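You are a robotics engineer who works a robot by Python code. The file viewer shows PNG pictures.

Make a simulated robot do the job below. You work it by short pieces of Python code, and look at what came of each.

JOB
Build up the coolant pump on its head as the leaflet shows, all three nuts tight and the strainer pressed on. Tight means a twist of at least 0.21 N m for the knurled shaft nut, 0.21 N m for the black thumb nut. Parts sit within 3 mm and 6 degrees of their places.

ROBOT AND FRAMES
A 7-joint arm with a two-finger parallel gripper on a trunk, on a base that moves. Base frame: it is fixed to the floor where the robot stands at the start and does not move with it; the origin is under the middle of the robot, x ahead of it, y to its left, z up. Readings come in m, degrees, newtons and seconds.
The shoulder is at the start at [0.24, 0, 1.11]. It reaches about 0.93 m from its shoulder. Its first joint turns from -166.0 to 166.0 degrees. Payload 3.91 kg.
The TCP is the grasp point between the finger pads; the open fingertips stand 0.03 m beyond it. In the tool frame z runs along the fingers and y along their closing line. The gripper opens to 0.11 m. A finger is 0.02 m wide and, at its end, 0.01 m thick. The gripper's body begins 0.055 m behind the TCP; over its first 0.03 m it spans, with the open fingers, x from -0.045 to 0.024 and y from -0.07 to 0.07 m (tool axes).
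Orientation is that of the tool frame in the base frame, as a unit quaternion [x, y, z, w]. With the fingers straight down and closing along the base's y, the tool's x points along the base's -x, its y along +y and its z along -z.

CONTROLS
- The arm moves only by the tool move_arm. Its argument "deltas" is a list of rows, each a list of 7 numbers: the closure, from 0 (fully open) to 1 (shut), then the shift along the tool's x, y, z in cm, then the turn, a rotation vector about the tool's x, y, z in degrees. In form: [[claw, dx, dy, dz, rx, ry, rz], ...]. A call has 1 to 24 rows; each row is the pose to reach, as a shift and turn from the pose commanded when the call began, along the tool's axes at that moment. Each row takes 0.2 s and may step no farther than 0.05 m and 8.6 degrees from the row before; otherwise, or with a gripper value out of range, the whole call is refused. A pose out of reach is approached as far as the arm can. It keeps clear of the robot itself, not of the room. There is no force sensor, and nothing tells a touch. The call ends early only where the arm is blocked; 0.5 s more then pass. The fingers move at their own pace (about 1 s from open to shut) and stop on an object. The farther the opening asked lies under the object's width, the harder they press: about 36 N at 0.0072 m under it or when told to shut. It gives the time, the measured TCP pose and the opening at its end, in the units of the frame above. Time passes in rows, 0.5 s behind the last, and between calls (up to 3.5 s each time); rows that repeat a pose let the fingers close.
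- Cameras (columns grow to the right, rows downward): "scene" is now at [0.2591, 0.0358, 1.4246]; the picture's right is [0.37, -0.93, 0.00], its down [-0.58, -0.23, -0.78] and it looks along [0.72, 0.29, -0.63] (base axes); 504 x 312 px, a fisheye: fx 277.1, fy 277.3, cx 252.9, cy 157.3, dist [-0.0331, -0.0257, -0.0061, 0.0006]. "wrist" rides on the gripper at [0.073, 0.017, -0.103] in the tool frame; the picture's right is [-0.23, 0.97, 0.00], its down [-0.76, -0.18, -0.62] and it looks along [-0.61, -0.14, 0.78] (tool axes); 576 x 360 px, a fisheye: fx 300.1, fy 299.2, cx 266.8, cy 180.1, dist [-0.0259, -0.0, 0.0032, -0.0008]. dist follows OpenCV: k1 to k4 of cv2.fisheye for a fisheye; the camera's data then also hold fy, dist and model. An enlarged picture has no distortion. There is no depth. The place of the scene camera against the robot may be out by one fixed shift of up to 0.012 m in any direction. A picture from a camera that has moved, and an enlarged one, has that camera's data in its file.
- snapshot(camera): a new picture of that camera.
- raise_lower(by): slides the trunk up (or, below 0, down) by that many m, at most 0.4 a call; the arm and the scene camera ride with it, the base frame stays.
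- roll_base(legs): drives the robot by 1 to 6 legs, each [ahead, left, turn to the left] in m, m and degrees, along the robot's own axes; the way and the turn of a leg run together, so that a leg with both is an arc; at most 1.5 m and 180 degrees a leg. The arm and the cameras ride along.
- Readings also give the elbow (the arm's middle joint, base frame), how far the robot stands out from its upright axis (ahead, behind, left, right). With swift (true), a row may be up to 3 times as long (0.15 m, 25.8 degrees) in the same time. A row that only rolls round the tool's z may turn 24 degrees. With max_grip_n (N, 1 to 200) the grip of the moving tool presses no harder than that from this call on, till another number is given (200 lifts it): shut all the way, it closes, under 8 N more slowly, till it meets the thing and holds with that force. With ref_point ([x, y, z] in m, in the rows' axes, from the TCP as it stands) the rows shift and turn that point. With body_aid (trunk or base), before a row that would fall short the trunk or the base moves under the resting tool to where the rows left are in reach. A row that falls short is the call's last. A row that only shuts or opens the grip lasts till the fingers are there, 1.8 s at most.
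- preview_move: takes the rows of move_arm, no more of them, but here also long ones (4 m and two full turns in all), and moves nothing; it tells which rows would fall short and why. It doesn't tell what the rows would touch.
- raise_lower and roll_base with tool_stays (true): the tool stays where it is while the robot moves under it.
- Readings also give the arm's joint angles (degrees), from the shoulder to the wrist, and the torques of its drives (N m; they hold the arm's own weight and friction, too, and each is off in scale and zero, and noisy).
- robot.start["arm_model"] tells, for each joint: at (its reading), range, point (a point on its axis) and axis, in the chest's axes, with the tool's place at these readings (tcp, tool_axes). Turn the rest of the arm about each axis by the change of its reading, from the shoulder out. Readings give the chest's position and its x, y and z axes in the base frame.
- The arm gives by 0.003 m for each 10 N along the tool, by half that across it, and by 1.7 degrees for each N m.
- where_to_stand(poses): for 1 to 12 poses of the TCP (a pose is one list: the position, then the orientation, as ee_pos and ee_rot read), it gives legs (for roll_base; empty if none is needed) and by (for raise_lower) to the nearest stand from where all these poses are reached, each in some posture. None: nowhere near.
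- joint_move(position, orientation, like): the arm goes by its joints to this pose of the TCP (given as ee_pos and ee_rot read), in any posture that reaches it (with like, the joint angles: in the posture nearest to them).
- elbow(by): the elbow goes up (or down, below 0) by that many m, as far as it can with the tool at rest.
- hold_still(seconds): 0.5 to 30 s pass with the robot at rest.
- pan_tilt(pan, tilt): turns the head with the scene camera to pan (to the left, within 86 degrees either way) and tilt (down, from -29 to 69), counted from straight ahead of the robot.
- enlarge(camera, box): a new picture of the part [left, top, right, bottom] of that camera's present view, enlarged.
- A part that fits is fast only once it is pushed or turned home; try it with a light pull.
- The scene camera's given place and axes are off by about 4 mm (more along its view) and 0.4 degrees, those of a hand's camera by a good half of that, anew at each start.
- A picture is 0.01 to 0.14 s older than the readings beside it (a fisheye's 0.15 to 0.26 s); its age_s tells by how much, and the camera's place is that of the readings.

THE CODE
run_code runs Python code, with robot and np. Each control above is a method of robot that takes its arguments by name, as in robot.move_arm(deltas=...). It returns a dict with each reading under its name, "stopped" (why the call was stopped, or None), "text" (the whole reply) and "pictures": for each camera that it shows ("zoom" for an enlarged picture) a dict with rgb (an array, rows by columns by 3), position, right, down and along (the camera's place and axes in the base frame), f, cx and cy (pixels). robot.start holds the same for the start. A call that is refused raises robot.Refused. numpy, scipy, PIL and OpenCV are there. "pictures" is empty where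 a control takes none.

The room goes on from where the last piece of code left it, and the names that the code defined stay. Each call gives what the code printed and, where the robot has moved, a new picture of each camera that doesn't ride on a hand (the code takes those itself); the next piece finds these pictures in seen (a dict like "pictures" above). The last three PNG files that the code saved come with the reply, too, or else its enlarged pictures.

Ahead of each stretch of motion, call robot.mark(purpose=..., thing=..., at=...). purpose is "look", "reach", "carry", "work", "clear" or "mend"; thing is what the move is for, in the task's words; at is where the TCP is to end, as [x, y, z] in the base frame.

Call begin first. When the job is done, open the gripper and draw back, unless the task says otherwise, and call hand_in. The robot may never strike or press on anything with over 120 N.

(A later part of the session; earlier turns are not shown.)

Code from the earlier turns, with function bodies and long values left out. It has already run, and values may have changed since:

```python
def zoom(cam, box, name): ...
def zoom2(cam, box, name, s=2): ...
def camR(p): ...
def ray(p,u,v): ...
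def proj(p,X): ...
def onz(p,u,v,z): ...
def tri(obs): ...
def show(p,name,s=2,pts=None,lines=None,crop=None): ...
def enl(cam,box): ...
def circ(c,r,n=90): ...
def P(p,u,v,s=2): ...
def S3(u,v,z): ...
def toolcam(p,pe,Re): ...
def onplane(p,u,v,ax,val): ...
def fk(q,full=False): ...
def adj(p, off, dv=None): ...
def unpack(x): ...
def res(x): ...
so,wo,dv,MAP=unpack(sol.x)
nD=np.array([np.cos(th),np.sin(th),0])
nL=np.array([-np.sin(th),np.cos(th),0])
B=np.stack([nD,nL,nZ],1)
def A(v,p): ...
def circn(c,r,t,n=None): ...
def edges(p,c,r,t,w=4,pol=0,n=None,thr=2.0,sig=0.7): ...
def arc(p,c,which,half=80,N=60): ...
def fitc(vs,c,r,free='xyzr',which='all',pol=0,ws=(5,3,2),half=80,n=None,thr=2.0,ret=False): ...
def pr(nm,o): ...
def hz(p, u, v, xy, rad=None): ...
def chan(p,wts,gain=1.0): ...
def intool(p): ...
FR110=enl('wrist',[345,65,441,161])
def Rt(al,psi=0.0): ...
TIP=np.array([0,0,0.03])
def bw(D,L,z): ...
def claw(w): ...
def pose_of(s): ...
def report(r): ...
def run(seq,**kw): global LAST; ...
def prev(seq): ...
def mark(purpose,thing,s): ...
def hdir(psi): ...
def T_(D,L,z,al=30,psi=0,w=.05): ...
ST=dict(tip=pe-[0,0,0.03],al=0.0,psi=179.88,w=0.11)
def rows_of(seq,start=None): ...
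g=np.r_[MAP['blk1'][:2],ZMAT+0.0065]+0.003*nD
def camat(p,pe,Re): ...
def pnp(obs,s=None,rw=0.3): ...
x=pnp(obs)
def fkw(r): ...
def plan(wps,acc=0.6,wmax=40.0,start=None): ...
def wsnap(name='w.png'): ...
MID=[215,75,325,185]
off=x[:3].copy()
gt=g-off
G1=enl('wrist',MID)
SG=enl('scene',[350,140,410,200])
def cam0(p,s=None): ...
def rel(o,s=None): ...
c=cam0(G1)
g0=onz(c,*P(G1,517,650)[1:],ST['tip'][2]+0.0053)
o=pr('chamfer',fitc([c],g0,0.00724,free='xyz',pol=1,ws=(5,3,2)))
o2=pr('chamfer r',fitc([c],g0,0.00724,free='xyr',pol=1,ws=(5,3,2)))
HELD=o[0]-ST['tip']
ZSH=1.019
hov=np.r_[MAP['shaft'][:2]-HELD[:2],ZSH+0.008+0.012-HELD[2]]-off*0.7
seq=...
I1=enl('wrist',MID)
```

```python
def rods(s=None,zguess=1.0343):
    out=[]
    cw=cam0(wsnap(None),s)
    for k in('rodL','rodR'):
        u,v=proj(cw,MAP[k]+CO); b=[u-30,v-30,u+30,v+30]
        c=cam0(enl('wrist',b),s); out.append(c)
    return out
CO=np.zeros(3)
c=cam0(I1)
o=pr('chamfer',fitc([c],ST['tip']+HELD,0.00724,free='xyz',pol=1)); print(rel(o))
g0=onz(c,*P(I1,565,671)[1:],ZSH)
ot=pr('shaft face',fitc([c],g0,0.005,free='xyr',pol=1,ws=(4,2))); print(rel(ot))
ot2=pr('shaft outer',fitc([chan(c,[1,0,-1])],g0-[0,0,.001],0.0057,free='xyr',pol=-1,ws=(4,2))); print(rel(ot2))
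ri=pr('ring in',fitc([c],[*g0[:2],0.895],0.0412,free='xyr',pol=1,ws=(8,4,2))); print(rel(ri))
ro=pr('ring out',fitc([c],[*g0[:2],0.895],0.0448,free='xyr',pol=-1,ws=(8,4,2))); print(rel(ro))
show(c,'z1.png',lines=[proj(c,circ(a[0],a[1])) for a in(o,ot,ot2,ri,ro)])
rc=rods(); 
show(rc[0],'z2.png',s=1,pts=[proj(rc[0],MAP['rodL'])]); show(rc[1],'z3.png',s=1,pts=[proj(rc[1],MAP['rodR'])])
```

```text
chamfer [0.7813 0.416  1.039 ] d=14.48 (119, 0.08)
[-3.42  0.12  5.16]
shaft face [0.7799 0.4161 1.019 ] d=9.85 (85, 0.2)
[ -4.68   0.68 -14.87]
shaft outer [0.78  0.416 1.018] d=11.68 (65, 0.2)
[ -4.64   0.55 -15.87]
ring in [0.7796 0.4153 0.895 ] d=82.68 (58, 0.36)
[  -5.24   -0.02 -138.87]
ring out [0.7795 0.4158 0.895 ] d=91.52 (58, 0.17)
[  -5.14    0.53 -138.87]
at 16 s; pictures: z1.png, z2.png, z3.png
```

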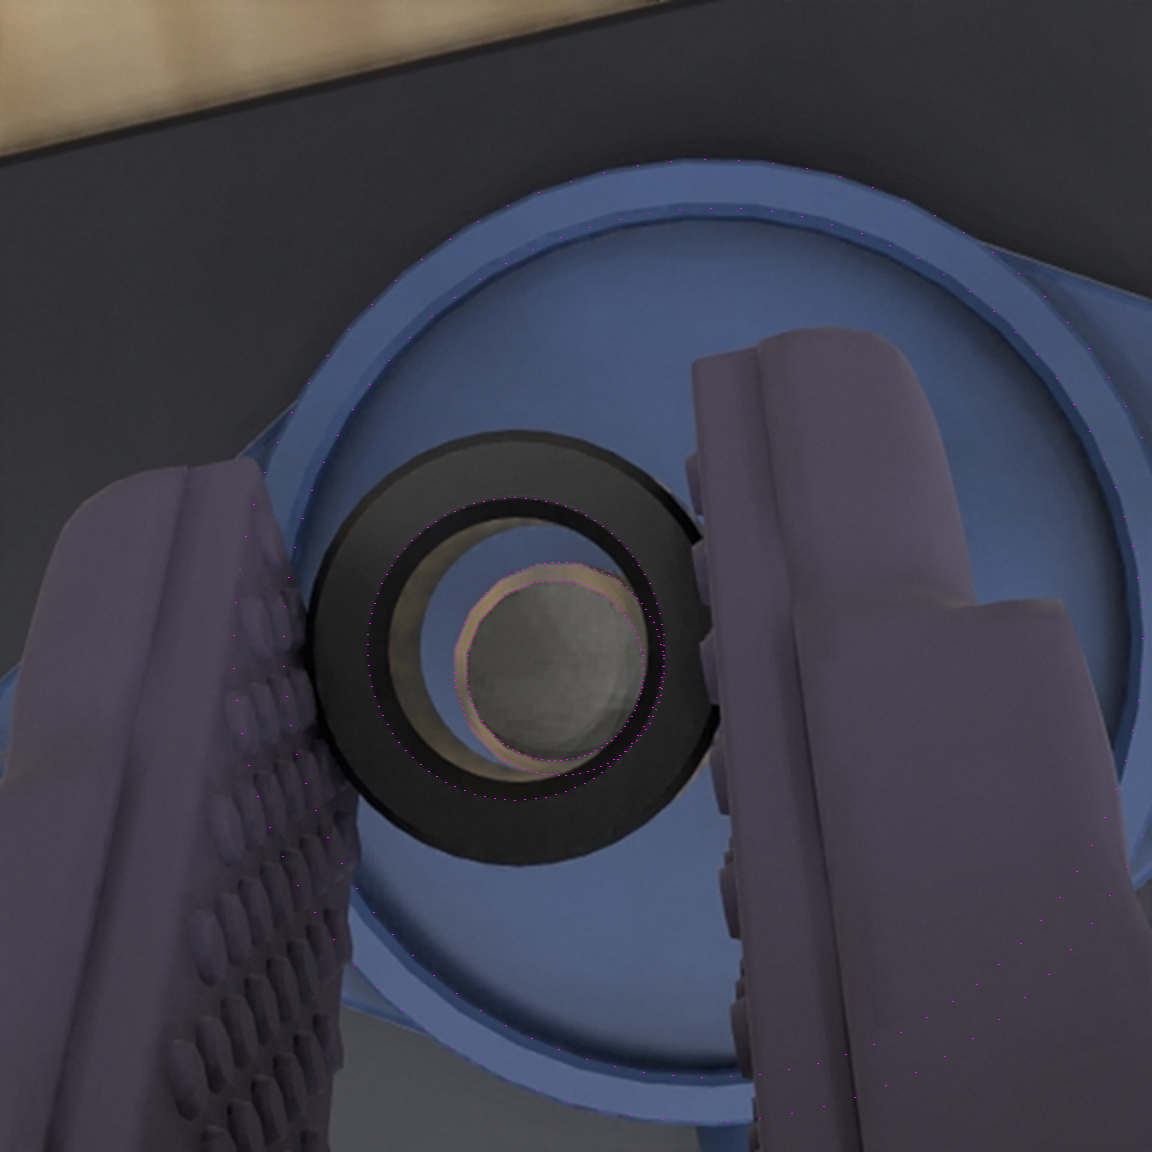

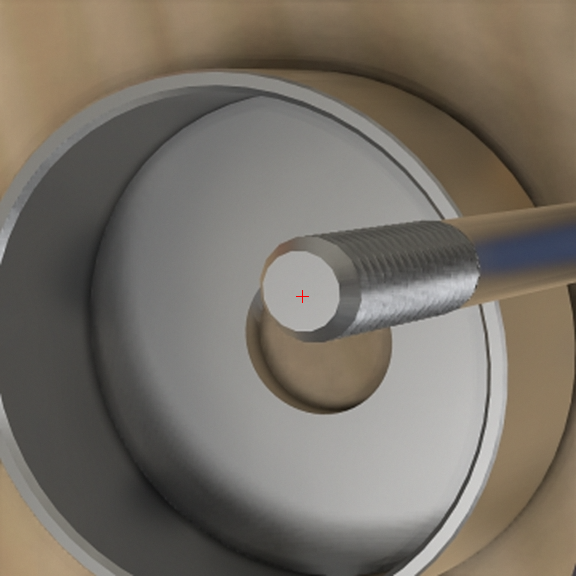

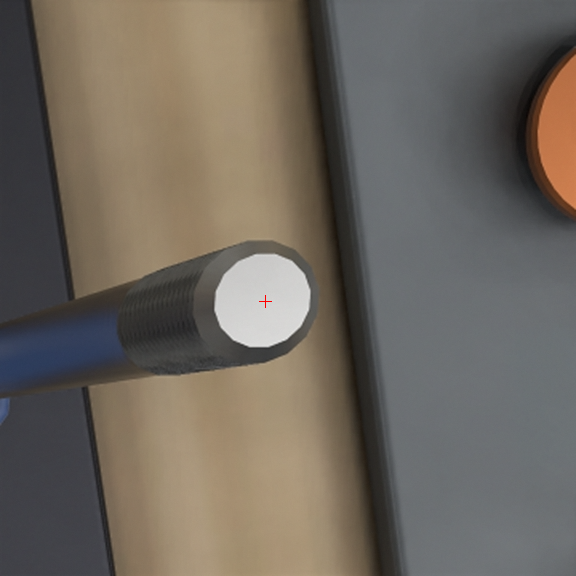

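```python
def rodfit(rc):
    o=[]
    for c,k in zip(rc,('rodL','rodR')):
        o.append(fitc([c],MAP[k]+CO,0.0028,free='xyr',pol=-1,ws=(14,6,3)))
    sep=np.linalg.norm(o[0][0]-o[1][0]); cz=rc[0]['position'][2]; z=cz-(cz-o[0][0][2])*0.128/sep
    pts=[c['position']+(a[0]-c['position'])*0.128/sep for c,a in zip(rc,o)]
    mid=(pts[0]+pts[1])/2; d=pts[0]-pts[1]
    print('rods: mid',B.T@mid,'yaw %.2f'%np.degrees(np.arctan2(-d@nD,d@nL)),'d',[round(2e3*a[1],2) for a in o],[a[2] for a in o])
    return mid,pts
mid,_=rodfit(rc); print(B.T@ot[0],B.T@ot2[0])
AX=(ot[0]+ot2[0]+mid)[:2]/3
HELD=o[0]-ST['tip']
t1=np.r_[AX-HELD[:2],ST['tip'][2]-0.005]
seq=plan([dict(tip=t1,v=0.03,r=0.002),dict(tip=t1-[0,0,0.025],v=0.035)],acc=0.2)
print(len(seq))
r=run(seq)
I2=enl('wrist',MID); show(I2,'z1.png')
c=cam0(I2); o=pr('chamfer',fitc([c],ST['tip']+HELD,0.00724,free='xyz',pol=1)); print(rel(o))
```

```text
rods: mid [0.8741 0.132  1.0339] yaw -0.14 d [np.float64(5.91), np.float64(5.92)] [(120, 0.18), (120, 0.21)]
[0.8741 0.1319 1.019 ] [0.8741 0.1318 1.018 ]
6
t 17.7 stop None | meas-cmd DLz mm [ 0.2  0.6 -0.6] rot [-0.05 -0.12  0.17] open 20.1 tip [0.8775 0.1318 1.0039]
   q [84.6, 104.7, -76.2, 139.4, -96.2, 71.3, 60.7] tau [-0.21, 10.33, 8.85, -2.8, -0.25, -0.3, 0.1] elbow [ 0.5309 -0.1472  1.2092] chest z 1.1107
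   TEXT ["joints allow a turn about the tool's z of: [110.0, -230.0]"]
chamfer [0.7799 0.4161 1.0089] d=14.48 (105, 0.14)
[-3.41  0.12  5.05]
at 18 s; pictures: scene, z1.png
```

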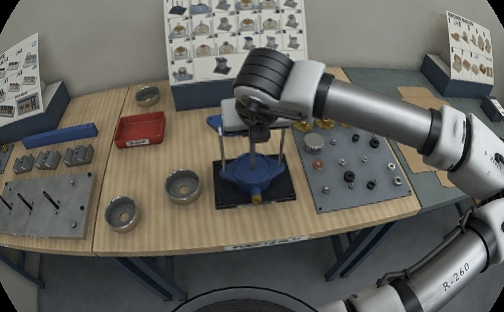

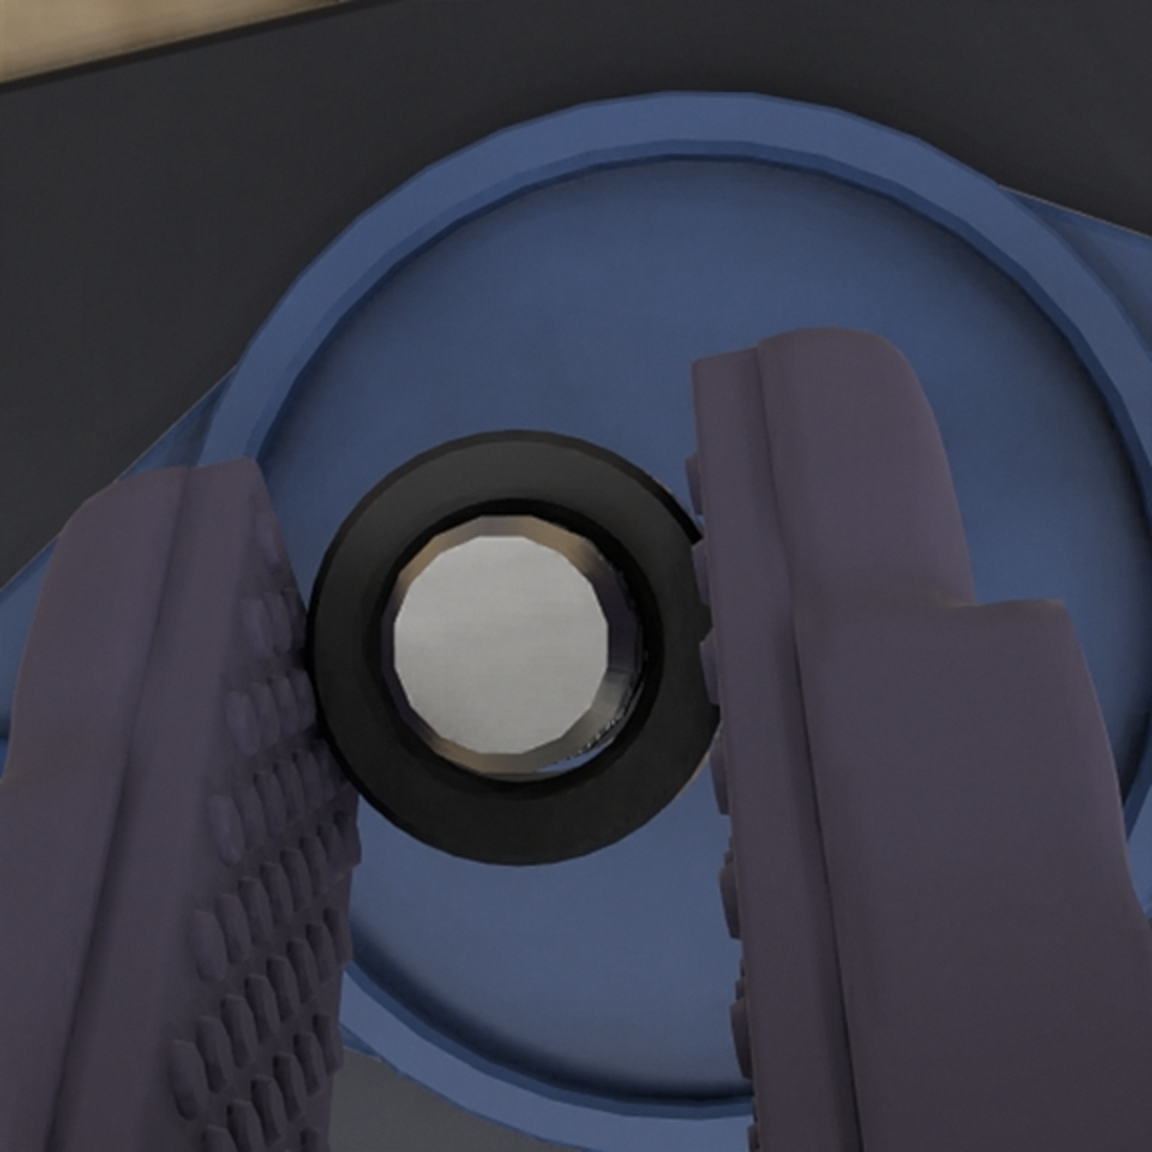

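```python
tq=intool(FR110)
for u,v in [(430,401),(500,422),(600,528),(670,610),(740,622),(828,615),(950,720),(1030,812),(1150,908)]:
    print((onplane(*P(tq,u,v),0,0.0097)*1e3-[0,55,0]).round(1))
t2=np.r_[ST['tip'][:2],0.8915+0.012-HELD[2]]
seq=plan([dict(tip=t2+[0,0,0.008],v=0.09,r=0.004),dict(tip=t2,v=0.025)],acc=0.3)
prev(seq)
r=run(seq)
I3=enl('wrist',MID); wsnap()
c=cam0(I3); o=pr('chamfer',fitc([c],ST['tip']+HELD,0.00724,free='xyz',pol=1)); print(rel(o))
show(enl('scene',[215,120,295,200]),'z1.png')
```

```text
[ 9.7  7.6 29.9]
[ 9.7  9.6 25.8]
[ 9.7  9.5 12.7]
[9.7 9.2 4.1]
[ 9.7 11.2  1.9]
[ 9.7 14.3  1. ]
[ 9.7 14.6 -8.7]
[  9.7  14.1 -15.9]
[  9.7  14.6 -23. ]
8 every row is in reach
t 19.7 stop None | meas-cmd DLz mm [-0.   1.2  0.8] rot [ 0.06 -0.14  0.2 ] open 20.1 tip [0.8775 0.1318 0.8983]
   q [82.2, 97.6, -94.4, 141.9, -116.5, 67.2, 66.7] tau [-0.16, 11.21, 8.65, -1.11, -0.72, -0.33, 0.13] elbow [ 0.5461 -0.1562  1.1554] chest z 1.1108
   TEXT ["joints allow a turn about the tool's z of: [140.0, -80.0]"]
chamfer [0.7799 0.4161 0.9034] d=14.48 (67, 0.1)
[-3.4   0.12  5.1 ]
at 20 s; pictures: scene, w.png, z1.png
```

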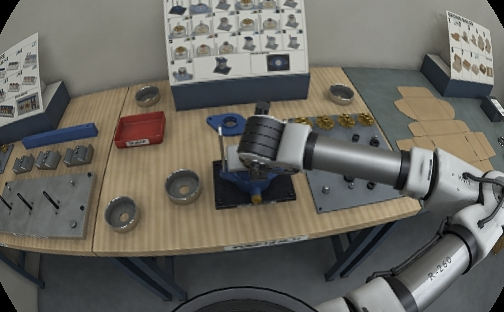

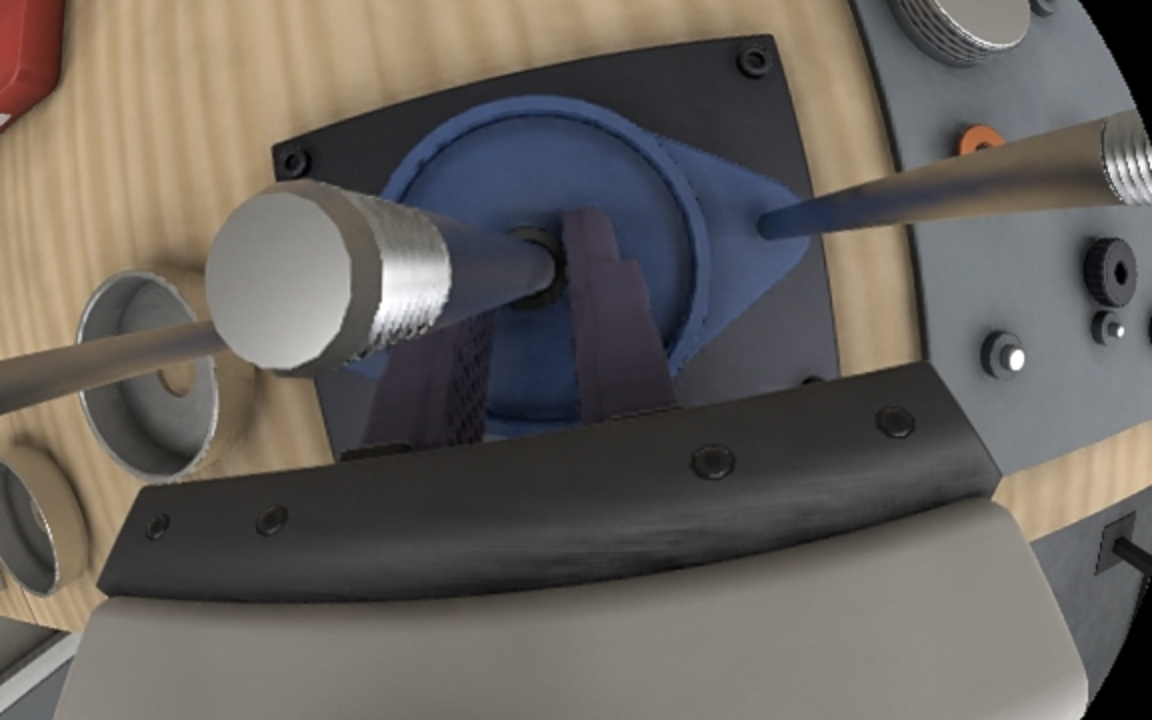

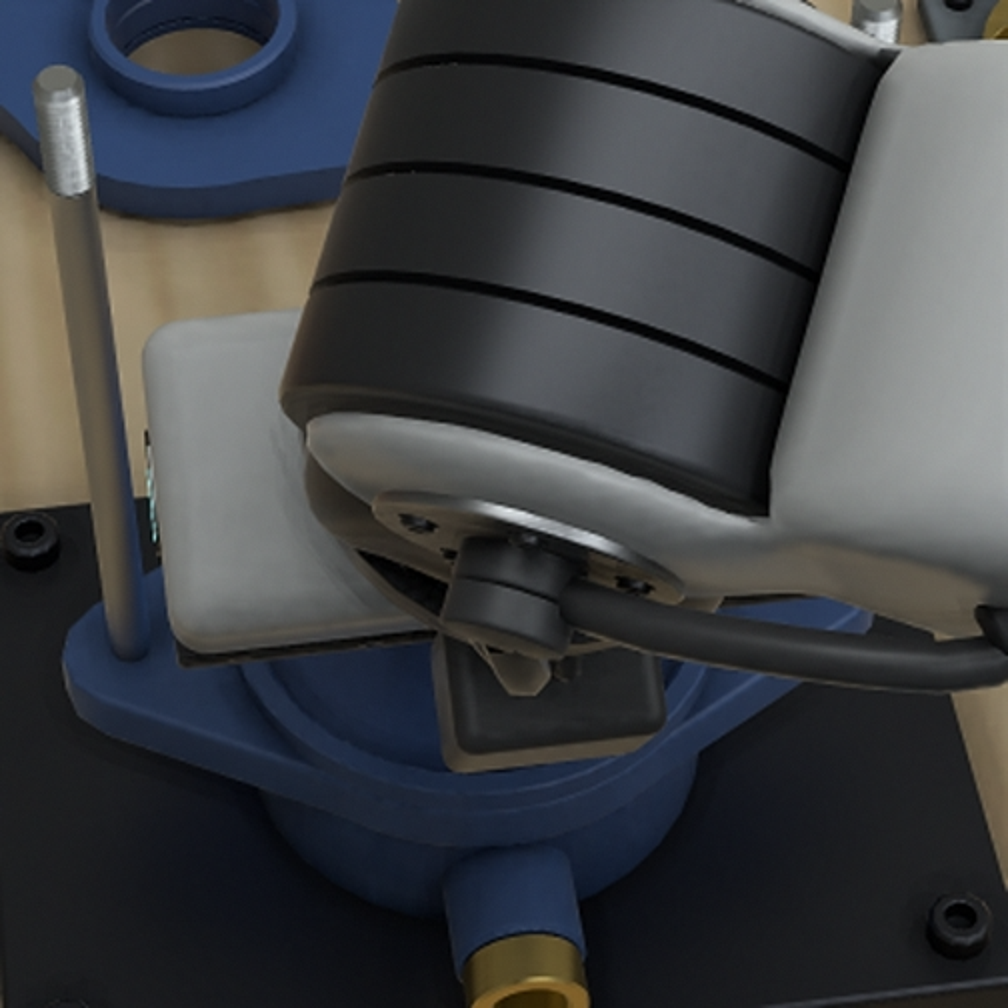

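```python
CO=np.array([0,0,-0.0003])
def vline(xy,z0,z1,r): 
    z=np.arange(z0,z1-r*0.5,0.003); z=np.r_[z,z1-r*0.5]; return np.c_[np.tile(xy[:2],(len(z),1)),z,np.full(len(z),r)]
def ring(c,r,rr=0.001,n=60): return np.c_[circ(c,r,n),np.full(n,rr)]
def boxpts(D0,D1,L0,L1,z0,z1,st=0.01):
    g=np.array(np.meshgrid(np.linspace(D0,D1,max(2,int((D1-D0)/st)+1)),np.linspace(L0,L1,max(2,int((L1-L0)/st)+1)),np.linspace(z0,z1,max(2,int((z1-z0)/st)+1)))).reshape(3,-1).T
    m=(np.isclose(g[:,0],D0)|np.isclose(g[:,0],D1)|np.isclose(g[:,1],L0)|np.isclose(g[:,1],L1)|np.isclose(g[:,2],z1)); g=g[m]
    return np.c_[g@B.T,np.zeros(len(g))]
OB={'shaft':vline(MAP['shaft'],0.891,1.019,0.006),'rodL':vline(MAP['rodL'],0.891,1.034,0.004),'rodR':vline(MAP['rodR'],0.891,1.034,0.004),'headring':ring([*MAP['shaft'][:2],0.894],0.045)}
for k in('cupA','cupB','cupC','cupD'): OB[k]=ring(MAP[k]-[0,0,.001],0.0435)
for k,r_ in dict(blk2=.0095,blk3=.0095,white=.0095,knurl=.013,thA=.014,thB=.014,strainer=.026,imp1=.0095,imp2=.0095,imp3=.0095,imp4=.0095,w1=.002,w2=.002,cu=.004,pegA=.002,pegB=.002,pegC=.004,pegD=.004).items(): OB[k]=ring(MAP[k]-[0,0,.001],r_,n=30)
for k in('pegA','pegB','pegC','pegD'): OB[k]=np.r_[OB[k],ring([*MAP[k][:2],0.8533],0.0075,n=30)]
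def handboxes(w):
    b=[]
    for sg in(-1,1):
        b+=[('tip',[-.01,min(sg*w/2,sg*(w/2+.0097)),.003],[.01,max(sg*w/2,sg*(w/2+.0097)),.03]),('finger',[-.01,min(sg*w/2,sg*(w/2+.0147)),-.055],[.01,max(sg*w/2,sg*(w/2+.0147)),.003])]
    return b+[('body',[-.025,-.071,-.11],[.025,.071,-.055]),('back',[-.046,-.045,-.11],[-.02,.045,-.06]),('cam',[.055,.0,-.135],[.095,.038,-.093]),('wrist',[-.05,-.05,-.26],[.05,.05,-.1])]
def check(seq,skip=(),held=None,start=None,lim=0.012):
    s0_=start or ST; full=[s0_]+list(seq); best={}
    for i in range(1,len(full)):
        ws={full[j]['w'] for j in range(max(0,i-6),i+1)}
        if held is not None: ws={held[0]*2}
        for f in(0.25,0.5,0.75,1):
            s={k:full[i-1][k]*(1-f)+full[i][k]*f for k in('tip','al','psi')}; p,R=pose_of(s)
            for k,O_ in OB.items():
                if k in skip: continue
                q=(O_[:,:3]-p)@R
                if np.linalg.norm(q,axis=1).min()>0.33: continue
                for w in ws:
                    for nm,lo,hi in handboxes(w):
                        d=(np.linalg.norm(np.maximum(np.maximum(np.array(lo)-q,q-np.array(hi)),0),axis=1)-O_[:,3]).min()
                        if d<best.get((k,nm),(lim,))[0]: best[(k,nm)]=(d,i)
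                if held is not None:
                    _,rad,z0,z1=held; e=O_[:,:3]-s['tip']
                    d=(np.hypot(np.maximum(np.hypot(e[:,0],e[:,1])-rad,0),np.maximum(np.maximum(z0-e[:,2],e[:,2]-z1),0))-O_[:,3]).min()
                    if d<best.get((k,'part'),(lim,))[0]: best[(k,'part')]=(d,i)
    print('clear(mm,row):',{'%s/%s'%k:(round(float(v[0])*1e3,1),v[1]) for k,v in best.items()})
AXD=B.T@np.r_[AX,0]
def cupgrasp(k,psi=0): return np.r_[MAP[k][:2],0.8515]-0.0025*hdir(psi)
g=cupgrasp('cupB'); gD=B.T@g; print(gD)
seq=[dict(ST,w=0.032)]
seq+=plan([dict(tip=ST['tip']+[0,0,0.10]-0.003*nD,w=0.032,r=0.03),dict(tip=bw(0.872,0.14,1.068),r=0.035),dict(tip=bw(gD[0],gD[1]-0.01,1.068),al=32,w=0.104,r=0.06),dict(tip=g+[0,0,0.045])],start=seq[-1])
ST['w']=0.0
check(seq[1:],start=seq[0]); prev(seq)
```

```text
[0.8659 0.301  0.8515]
clear(mm,row): {'shaft/tip': (7.5, 4), 'shaft/finger': (10.0, 1), 'shaft/body': (11.6, 1), 'rodL/tip': (-1.8, 5), 'rodR/tip': (5.5, 5)}
14 every row is in reach
at 20 s; pictures: scene
```

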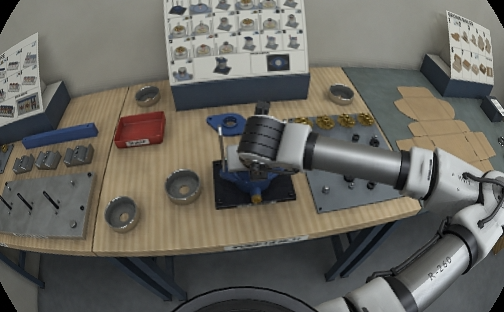

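```python
rel_=[dict(ST,w=0.032)]
seq=plan([dict(tip=bw(0.874,0.134,1.068),w=0.032,r=0.035),dict(tip=bw(0.870,0.20,1.072),al=31,r=0.02),dict(tip=bw(gD[0],gD[1]-0.004,1.065),al=32,w=0.104,r=0.06),dict(tip=g+[0,0,0.045])],start=rel_[-1])
check(seq,start=rel_[0])
mark('clear','black spacer',dict(ST,tip=ST['tip']+[0,0,.16]))
r=run(rel_)
mark('reach','stage cup',dict(seq[-1],tip=g))
r=run(seq)
wsnap(); C1=enl('wrist',[160,20,380,240]); show(C1,'z1.png')
show(enl('scene',[215,120,295,200]),'z2.png')
```

```text
clear(mm,row): {'shaft/tip': (8.4, 4), 'shaft/finger': (9.2, 3), 'shaft/body': (11.6, 1)}
t 20.4 stop None | meas-cmd DLz mm [-0.   1.3  0.7] rot [ 0.06 -0.14  0.2 ] open 32.1 tip [0.8775 0.1318 0.8983]
   q [82.2, 97.6, -94.4, 141.9, -116.5, 67.2, 66.7] tau [0.12, 11.74, 8.59, -1.1, -0.7, -0.22, 0.1] elbow [ 0.5461 -0.1562  1.1554] chest z 1.1108
   TEXT ["joints allow a turn about the tool's z of: [140.0, -80.0]"]
t 23.6 stop None | meas-cmd DLz mm [ 1.4  1.1 -0.7] rot [ 0.18  0.03 -0.03] open 103.9 tip [0.8659 0.301  0.8965]
   q [49.0, 101.0, -96.7, 142.6, -121.1, 80.3, 99.1] tau [0.11, 12.36, 8.82, -1.1, -0.7, 0.12, 0.09] elbow [ 0.7225 -0.0523  1.1754] chest z 1.1103
   TEXT ["joints allow a turn about the tool's z of: [100.0, -280.0]"]
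at 24 s; pictures: scene, w.png, z1.png, z2.png
```

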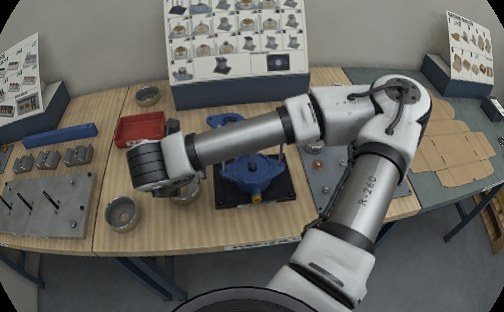

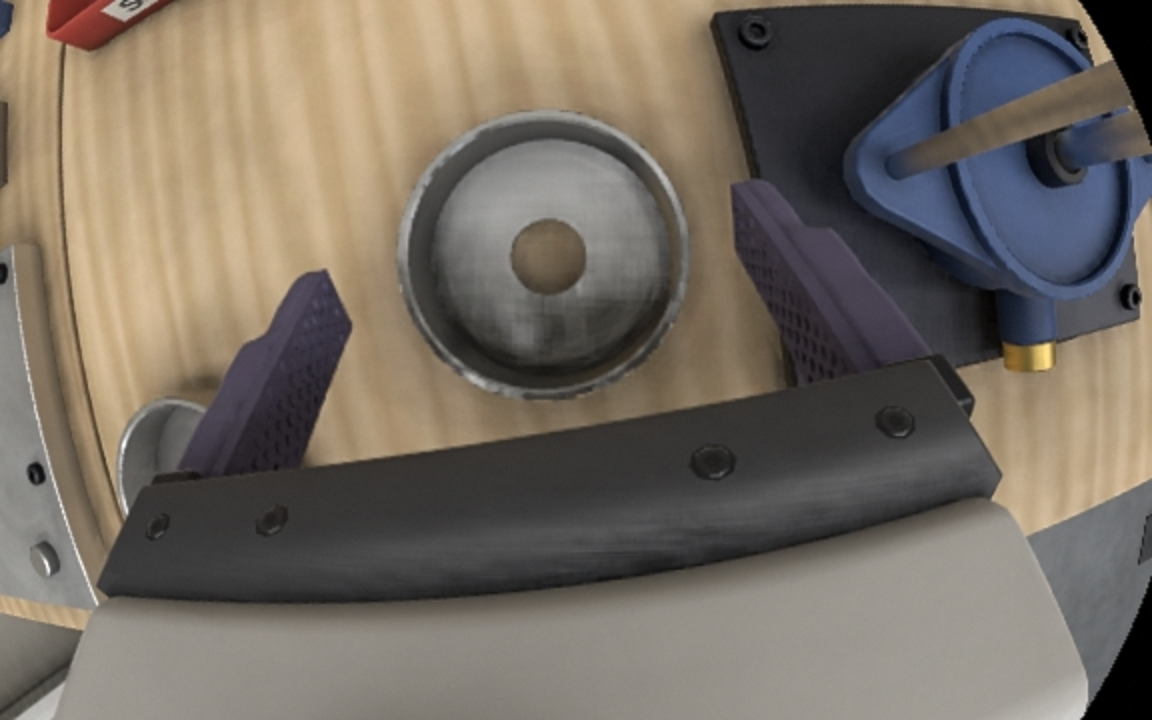

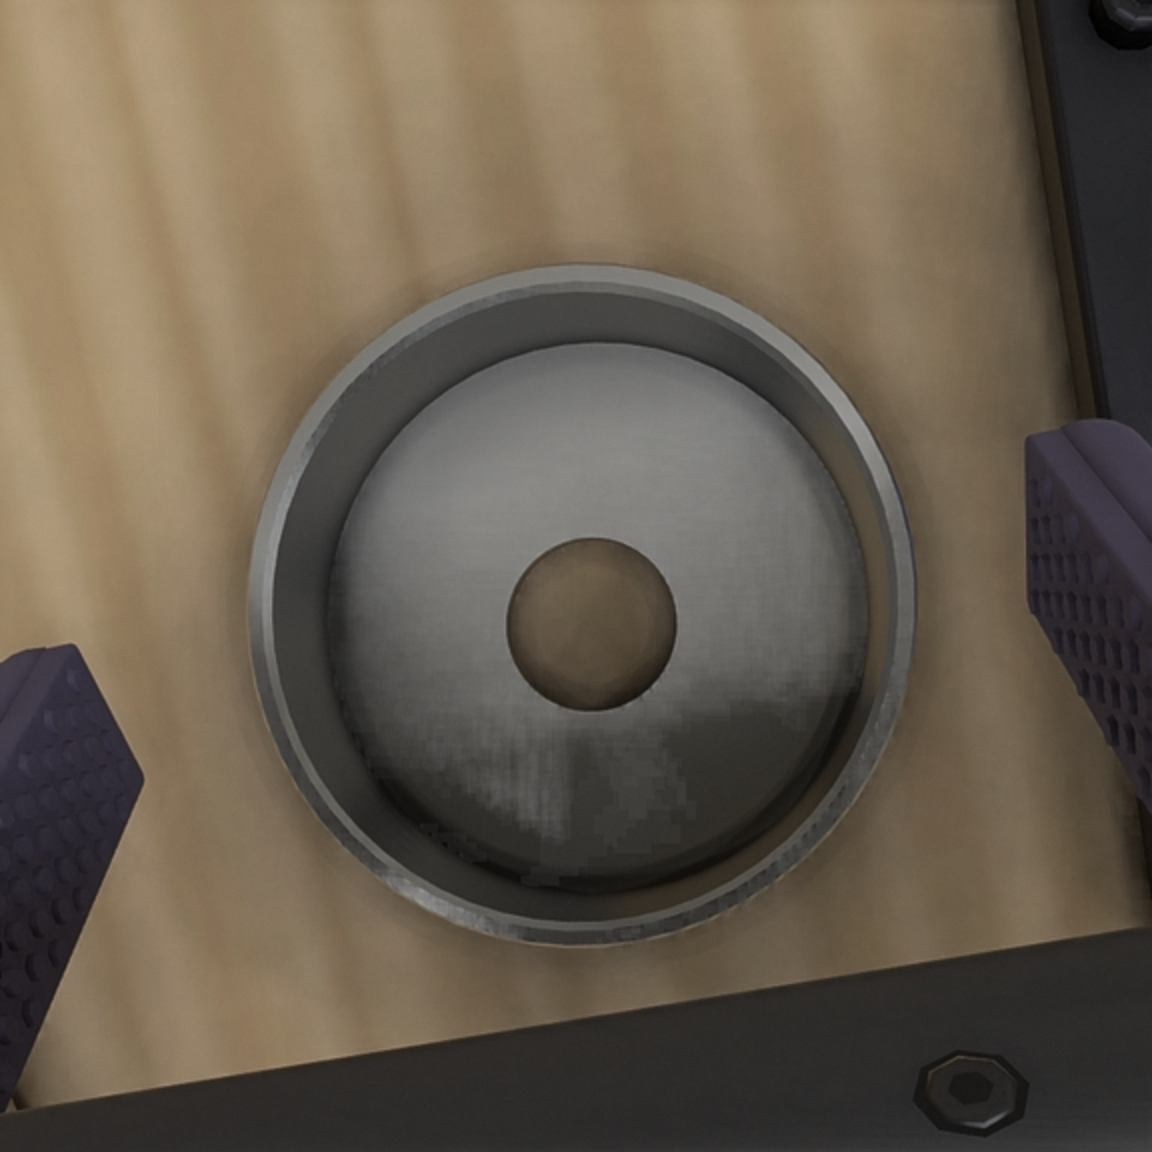

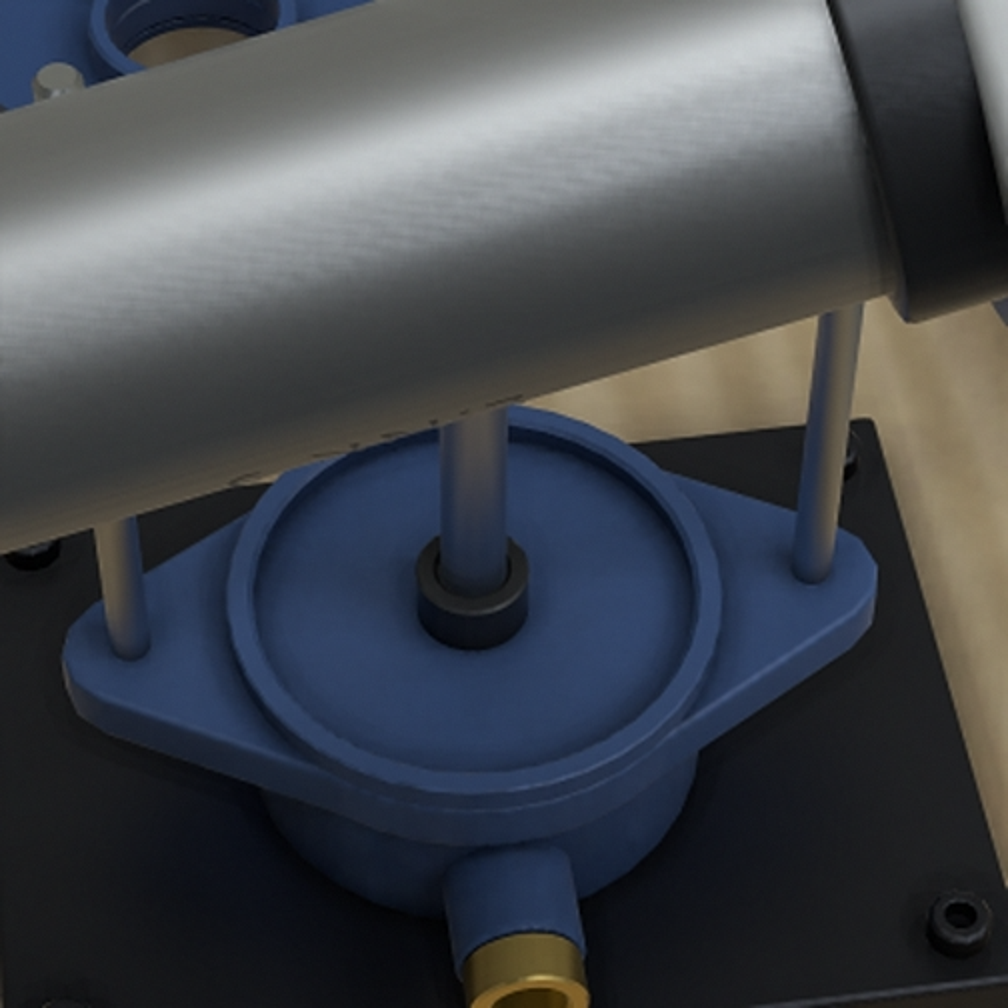

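```python
def fitcup(p,guess,zfree=False,verbose=True):
    c=cam0(p)
    oo=fitc([chan(c,[1,0,-1])],guess-[0,0,.0004],0.0445,free='xyz' if zfree else 'xyr',pol=1,ws=(10,4,2),thr=1.5)
    oh=fitc([c],oo[0]-[0,0,0.0262],0.013,free='xyr',pol=0,ws=(5,3,2))
    if verbose: pr('rim',oo); print(rel(oo)); pr('hole',oh); print(rel(oh))
    return c,oo,oh
c,oo,oh=fitcup(C1,MAP['cupB'])
oi=pr('inner',fitc([c],oo[0]-[0,0,.0008],0.0408,free='xyr',pol=1,ws=(2,2))); print(rel(oi))
of=pr('floor',fitc([c],oh[0],0.0408,free='xyr',pol=-1,ws=(4,2))); print(rel(of))
show(c,'z1.png',s=3,crop=(110,120,470,480),lines=[proj(c,circ(a[0],a[1])) for a in(oo,oh,oi,of)])
```

```text
rim [0.7179 0.5734 0.8681] d=88.78 (119, 0.17)
[  2.22  -0.13 -28.4 ]
hole [0.7178 0.5734 0.8419] d=26.05 (120, 0.04)
[  2.14  -0.1  -54.6 ]
inner [0.7178 0.5735 0.8673] d=82.47 (100, 0.07)
[  2.19  -0.03 -29.2 ]
floor [0.7181 0.5735 0.8419] d=81.83 (81, 0.21)
[  2.45  -0.14 -54.6 ]
at 24 s; pictures: z1.png
```

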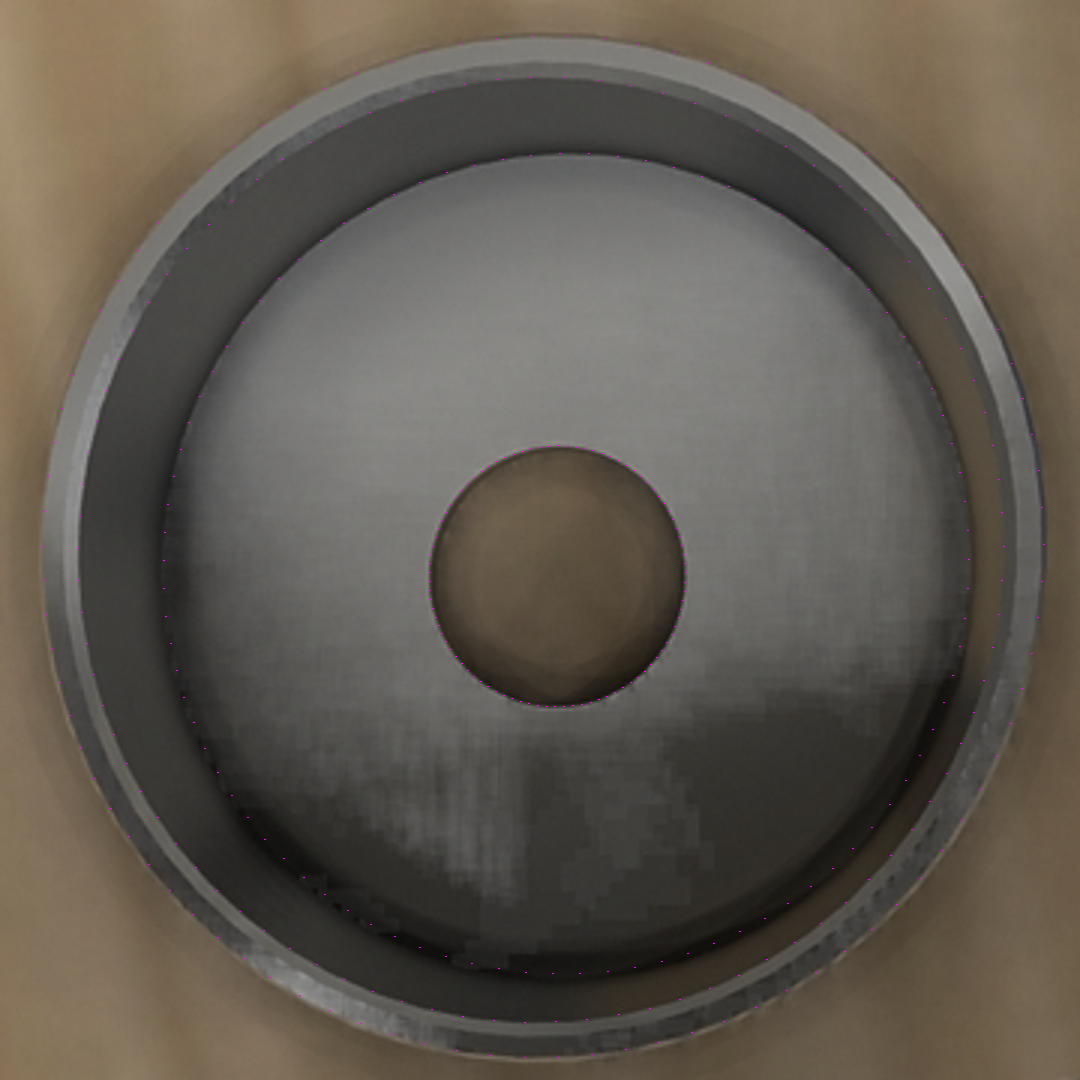

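```python
gt=np.r_[(oo[0]-0.002*nD)[:2],0.8515]
seq=plan([dict(tip=gt,v=0.08)],acc=0.3); check(seq); seq+=[dict(seq[-1],w=0.0)]
r=run(seq,max_grip_n=30)
CB=[160,20,380,240]
G2=enl('wrist',CB); 
c,oo,oh=fitcup(G2,oo[0]+[0,0,.0004]); show(c,'z1.png',lines=[proj(c,circ(a[0],a[1])) for a in(oo,oh)])
```

```text
clear(mm,row): {'cupB/tip': (7.4, 5), 'cupB/finger': (12.0, 5)}
t 25.7 stop None | meas-cmd DLz mm [-0.9  1.9 -0.3] rot [ 0.22 -0.2   0.09] open 88.1 tip [0.8661 0.3009 0.8515]
   q [47.5, 97.1, -104.7, 141.8, -129.8, 79.5, 101.4] tau [0.02, 12.38, 8.67, 0.24, -0.56, 0.22, 0.09] elbow [ 0.7324 -0.0501  1.1458] chest z 1.1103
   TEXT ["joints allow a turn about the tool's z of: [110.0, -290.0]"]
rim [0.7187 0.574  0.8681] d=88.90 (94, 0.16)
[ 2.95  0.3  16.6 ]
hole [0.7186 0.5739 0.8419] d=26.10 (120, 0.04)
[ 2.81  0.25 -9.6 ]
at 26 s; pictures: scene, z1.png
```

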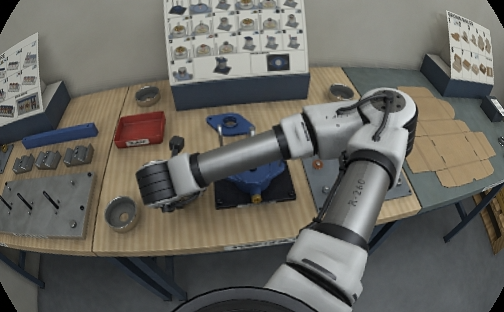

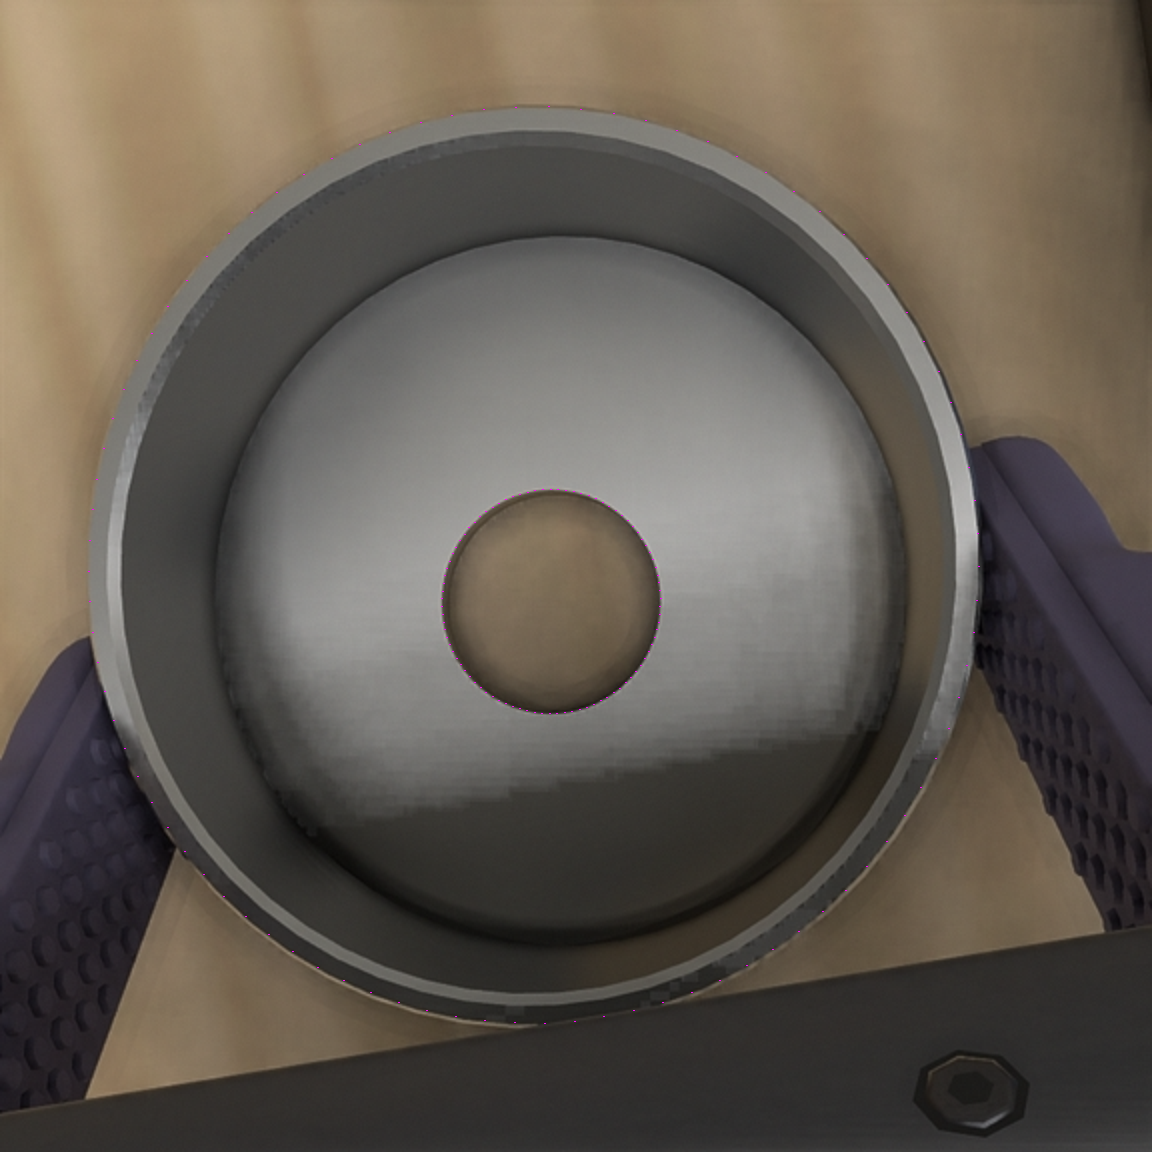

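```python
HELD=oh[0]-ST['tip']; HR=oo[0]-ST['tip']
del OB['cupB']
hov=np.r_[AX-HELD[:2],1.040]
seq=plan([dict(tip=np.r_[ST['tip'][:2],1.078],r=0.05),dict(tip=hov+[0,0,0.036],r=0.025),dict(tip=hov,v=0.07)],acc=0.5)
check(seq,held=(0.044,0.048,-0.013,0.017))
mark('carry','stage cup',dict(ST,tip=hov-[0,0,0.135]))
r=run(seq)
I1=enl('wrist',CB); wsnap()
c,oo,oh=fitcup(I1,ST['tip']+HR+[0,0,.0004])
I1m=enl('wrist',MID); cm=cam0(I1m)
ot=pr('shaft face',fitc([cm],np.r_[AX,ZSH],0.0049,free='xyr',pol=0,ws=(6,3,2))); print(rel(ot))
mid,_=rodfit(rods())
show(cm,'z1.png',lines=[proj(cm,circ(a[0],a[1])) for a in(ot,oh)])
```

```text
clear(mm,row): {'rodR/part': (11.8, 12), 'shaft/part': (5.0, 12), 'rodL/tip': (9.2, 12), 'rodR/tip': (8.9, 12)}
t 28.6 stop None | meas-cmd DLz mm [-0.7  0.2  0.8] rot [0.26 0.05 0.09] open 87.9 tip [0.8713 0.1317 1.04  ]
   q [82.3, 95.5, -65.9, 139.0, -95.1, 84.3, 58.5] tau [0.4, 11.88, 9.9, -3.57, -1.23, -0.56, 0.18] elbow [ 0.5414 -0.1567  1.1551] chest z 1.1092
   TEXT ["joints allow a turn about the tool's z of: [110.0, -230.0]"]
rim [0.7801 0.4161 1.0566] d=89.48 (79, 0.16)
[ 2.95  0.17 16.6 ]
hole [0.78   0.4161 1.0304] d=26.13 (120, 0.05)
[ 2.92  0.21 -9.6 ]
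shaft face [0.7799 0.4163 1.019 ] d=10.54 (71, 0.35)
[  2.85   0.43 -21.  ]
rods: mid [0.8737 0.132  1.0338] yaw -0.04 d [np.float64(6.21), np.float64(5.93)] [(50, 0.29), (114, 0.21)]
at 29 s; pictures: scene, w.png, z1.png
```

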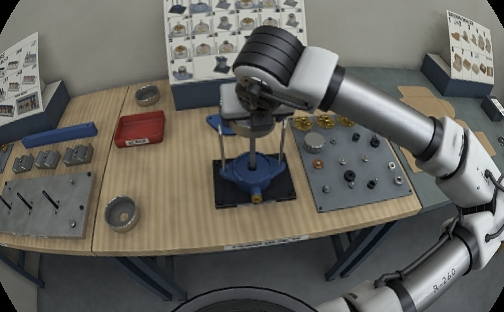

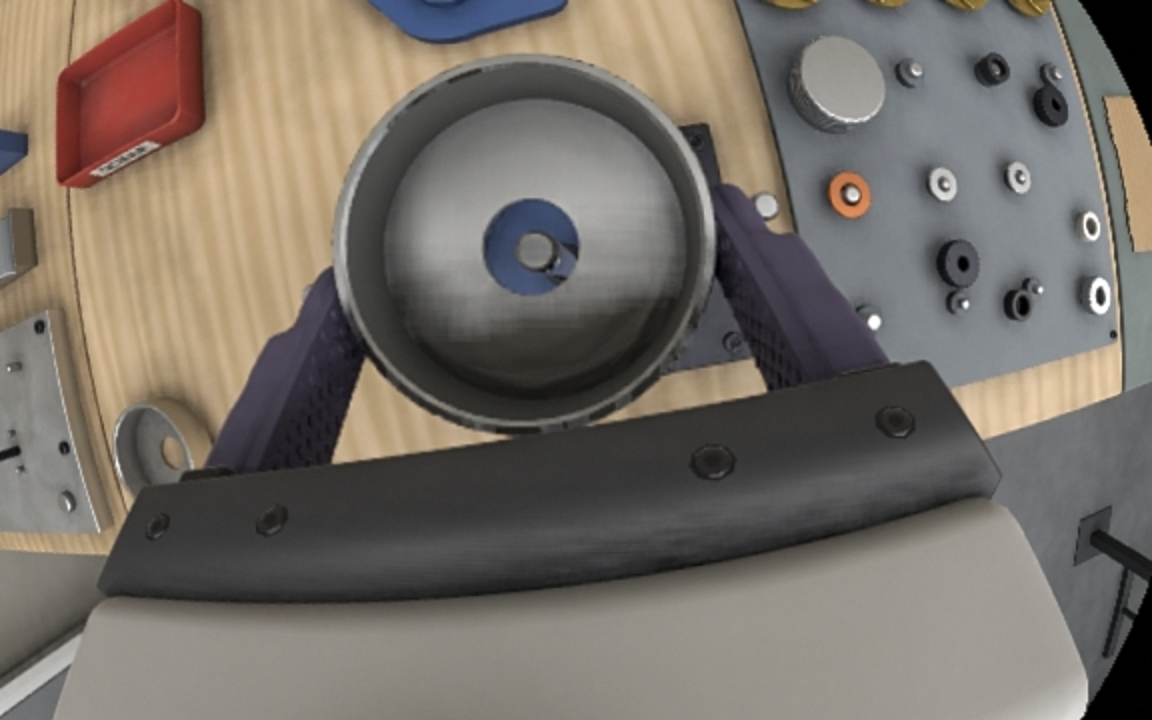

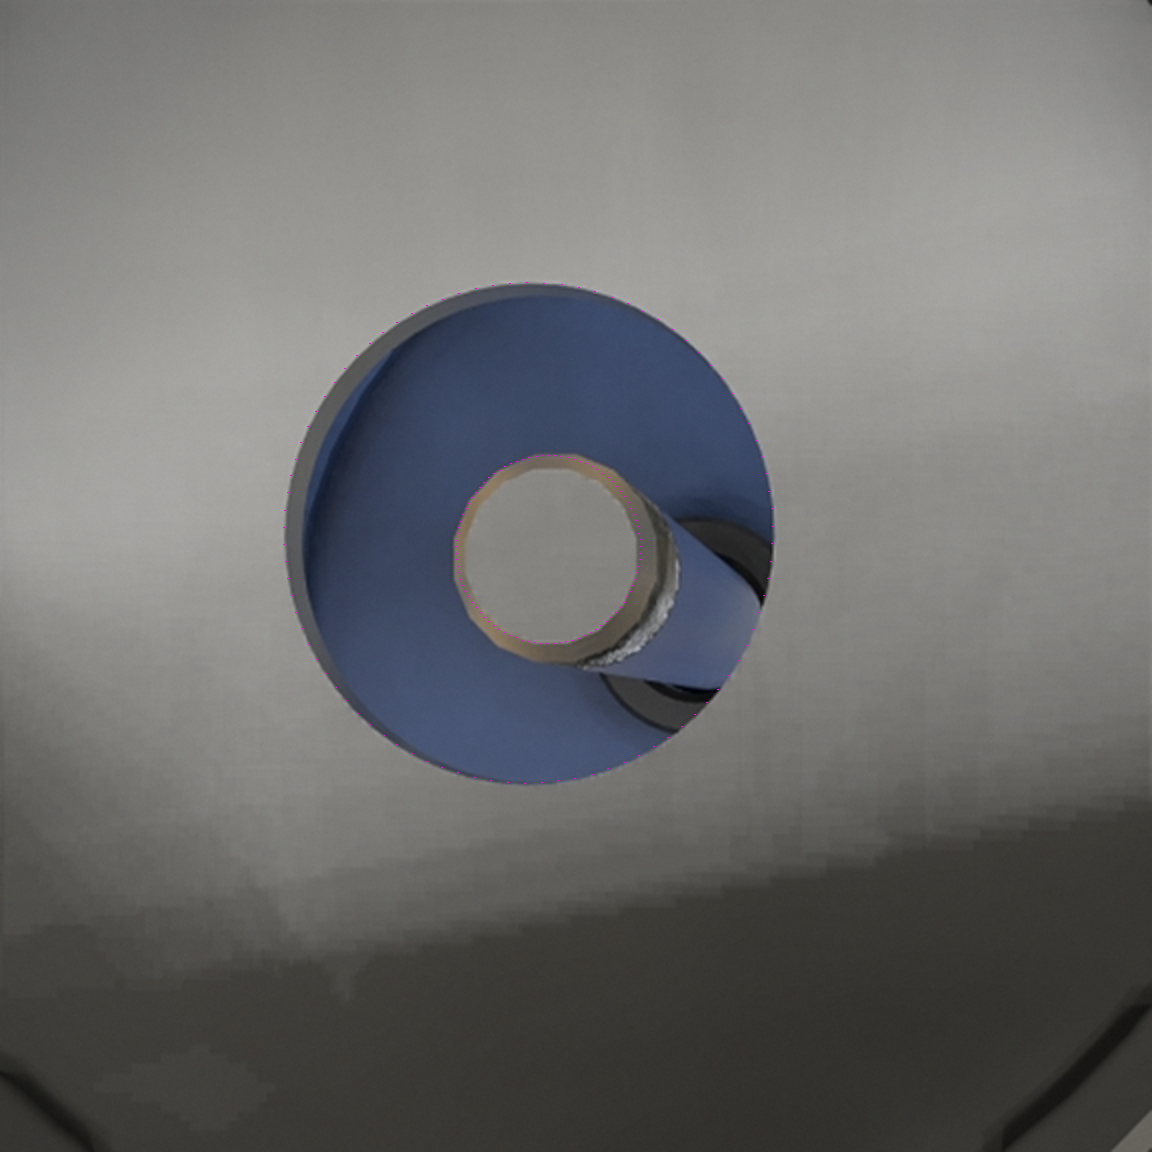

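```python
t1=np.r_[ST['tip'][:2]+0.0002*nL[:2],0.9125]
seq=plan([dict(tip=t1,v=0.1)],acc=0.3); check(seq,skip=('shaft',))
r=run(seq)
I2=enl('wrist',CB); 
c,oo,oh=fitcup(I2,ST['tip']+HR+[0,0,.0004])
I2m=enl('wrist',MID); cm=cam0(I2m)
osp=pr('spacer outer',fitc([cm],np.r_[AX,0.9025],0.0105,free='xy',pol=1,ws=(8,4,2))); print(rel(osp))
show(cm,'z1.png',lines=[proj(cm,circ(a[0],a[1])) for a in(osp,oh)]); wv=wsnap()
```

```text
clear(mm,row): {}
t 30.5 stop None | meas-cmd DLz mm [-0.7  0.4 -0. ] rot [ 0.18  0.06 -0.05] open 87.8 tip [0.8713 0.1319 0.9125]
   q [84.2, 86.8, -88.1, 144.1, -118.1, 77.6, 61.9] tau [0.5, 11.38, 10.07, 0.13, -1.21, -0.58, 0.16] elbow [ 0.5392 -0.1638  1.0872] chest z 1.1092
   TEXT ["joints allow a turn about the tool's z of: [140.0, -120.0]"]
rim [0.7804 0.4166 0.9291] d=88.74 (46, 0.26)
[ 3.37  0.35 16.6 ]
hole [0.78   0.4162 0.9029] d=26.05 (92, 0.07)
[ 2.96  0.13 -9.6 ]
spacer outer [0.7803 0.4158 0.9025] d=21.00 (40, 0.25)
[  3.03  -0.36 -10.  ]
at 31 s; pictures: scene, z1.png, w.png
```

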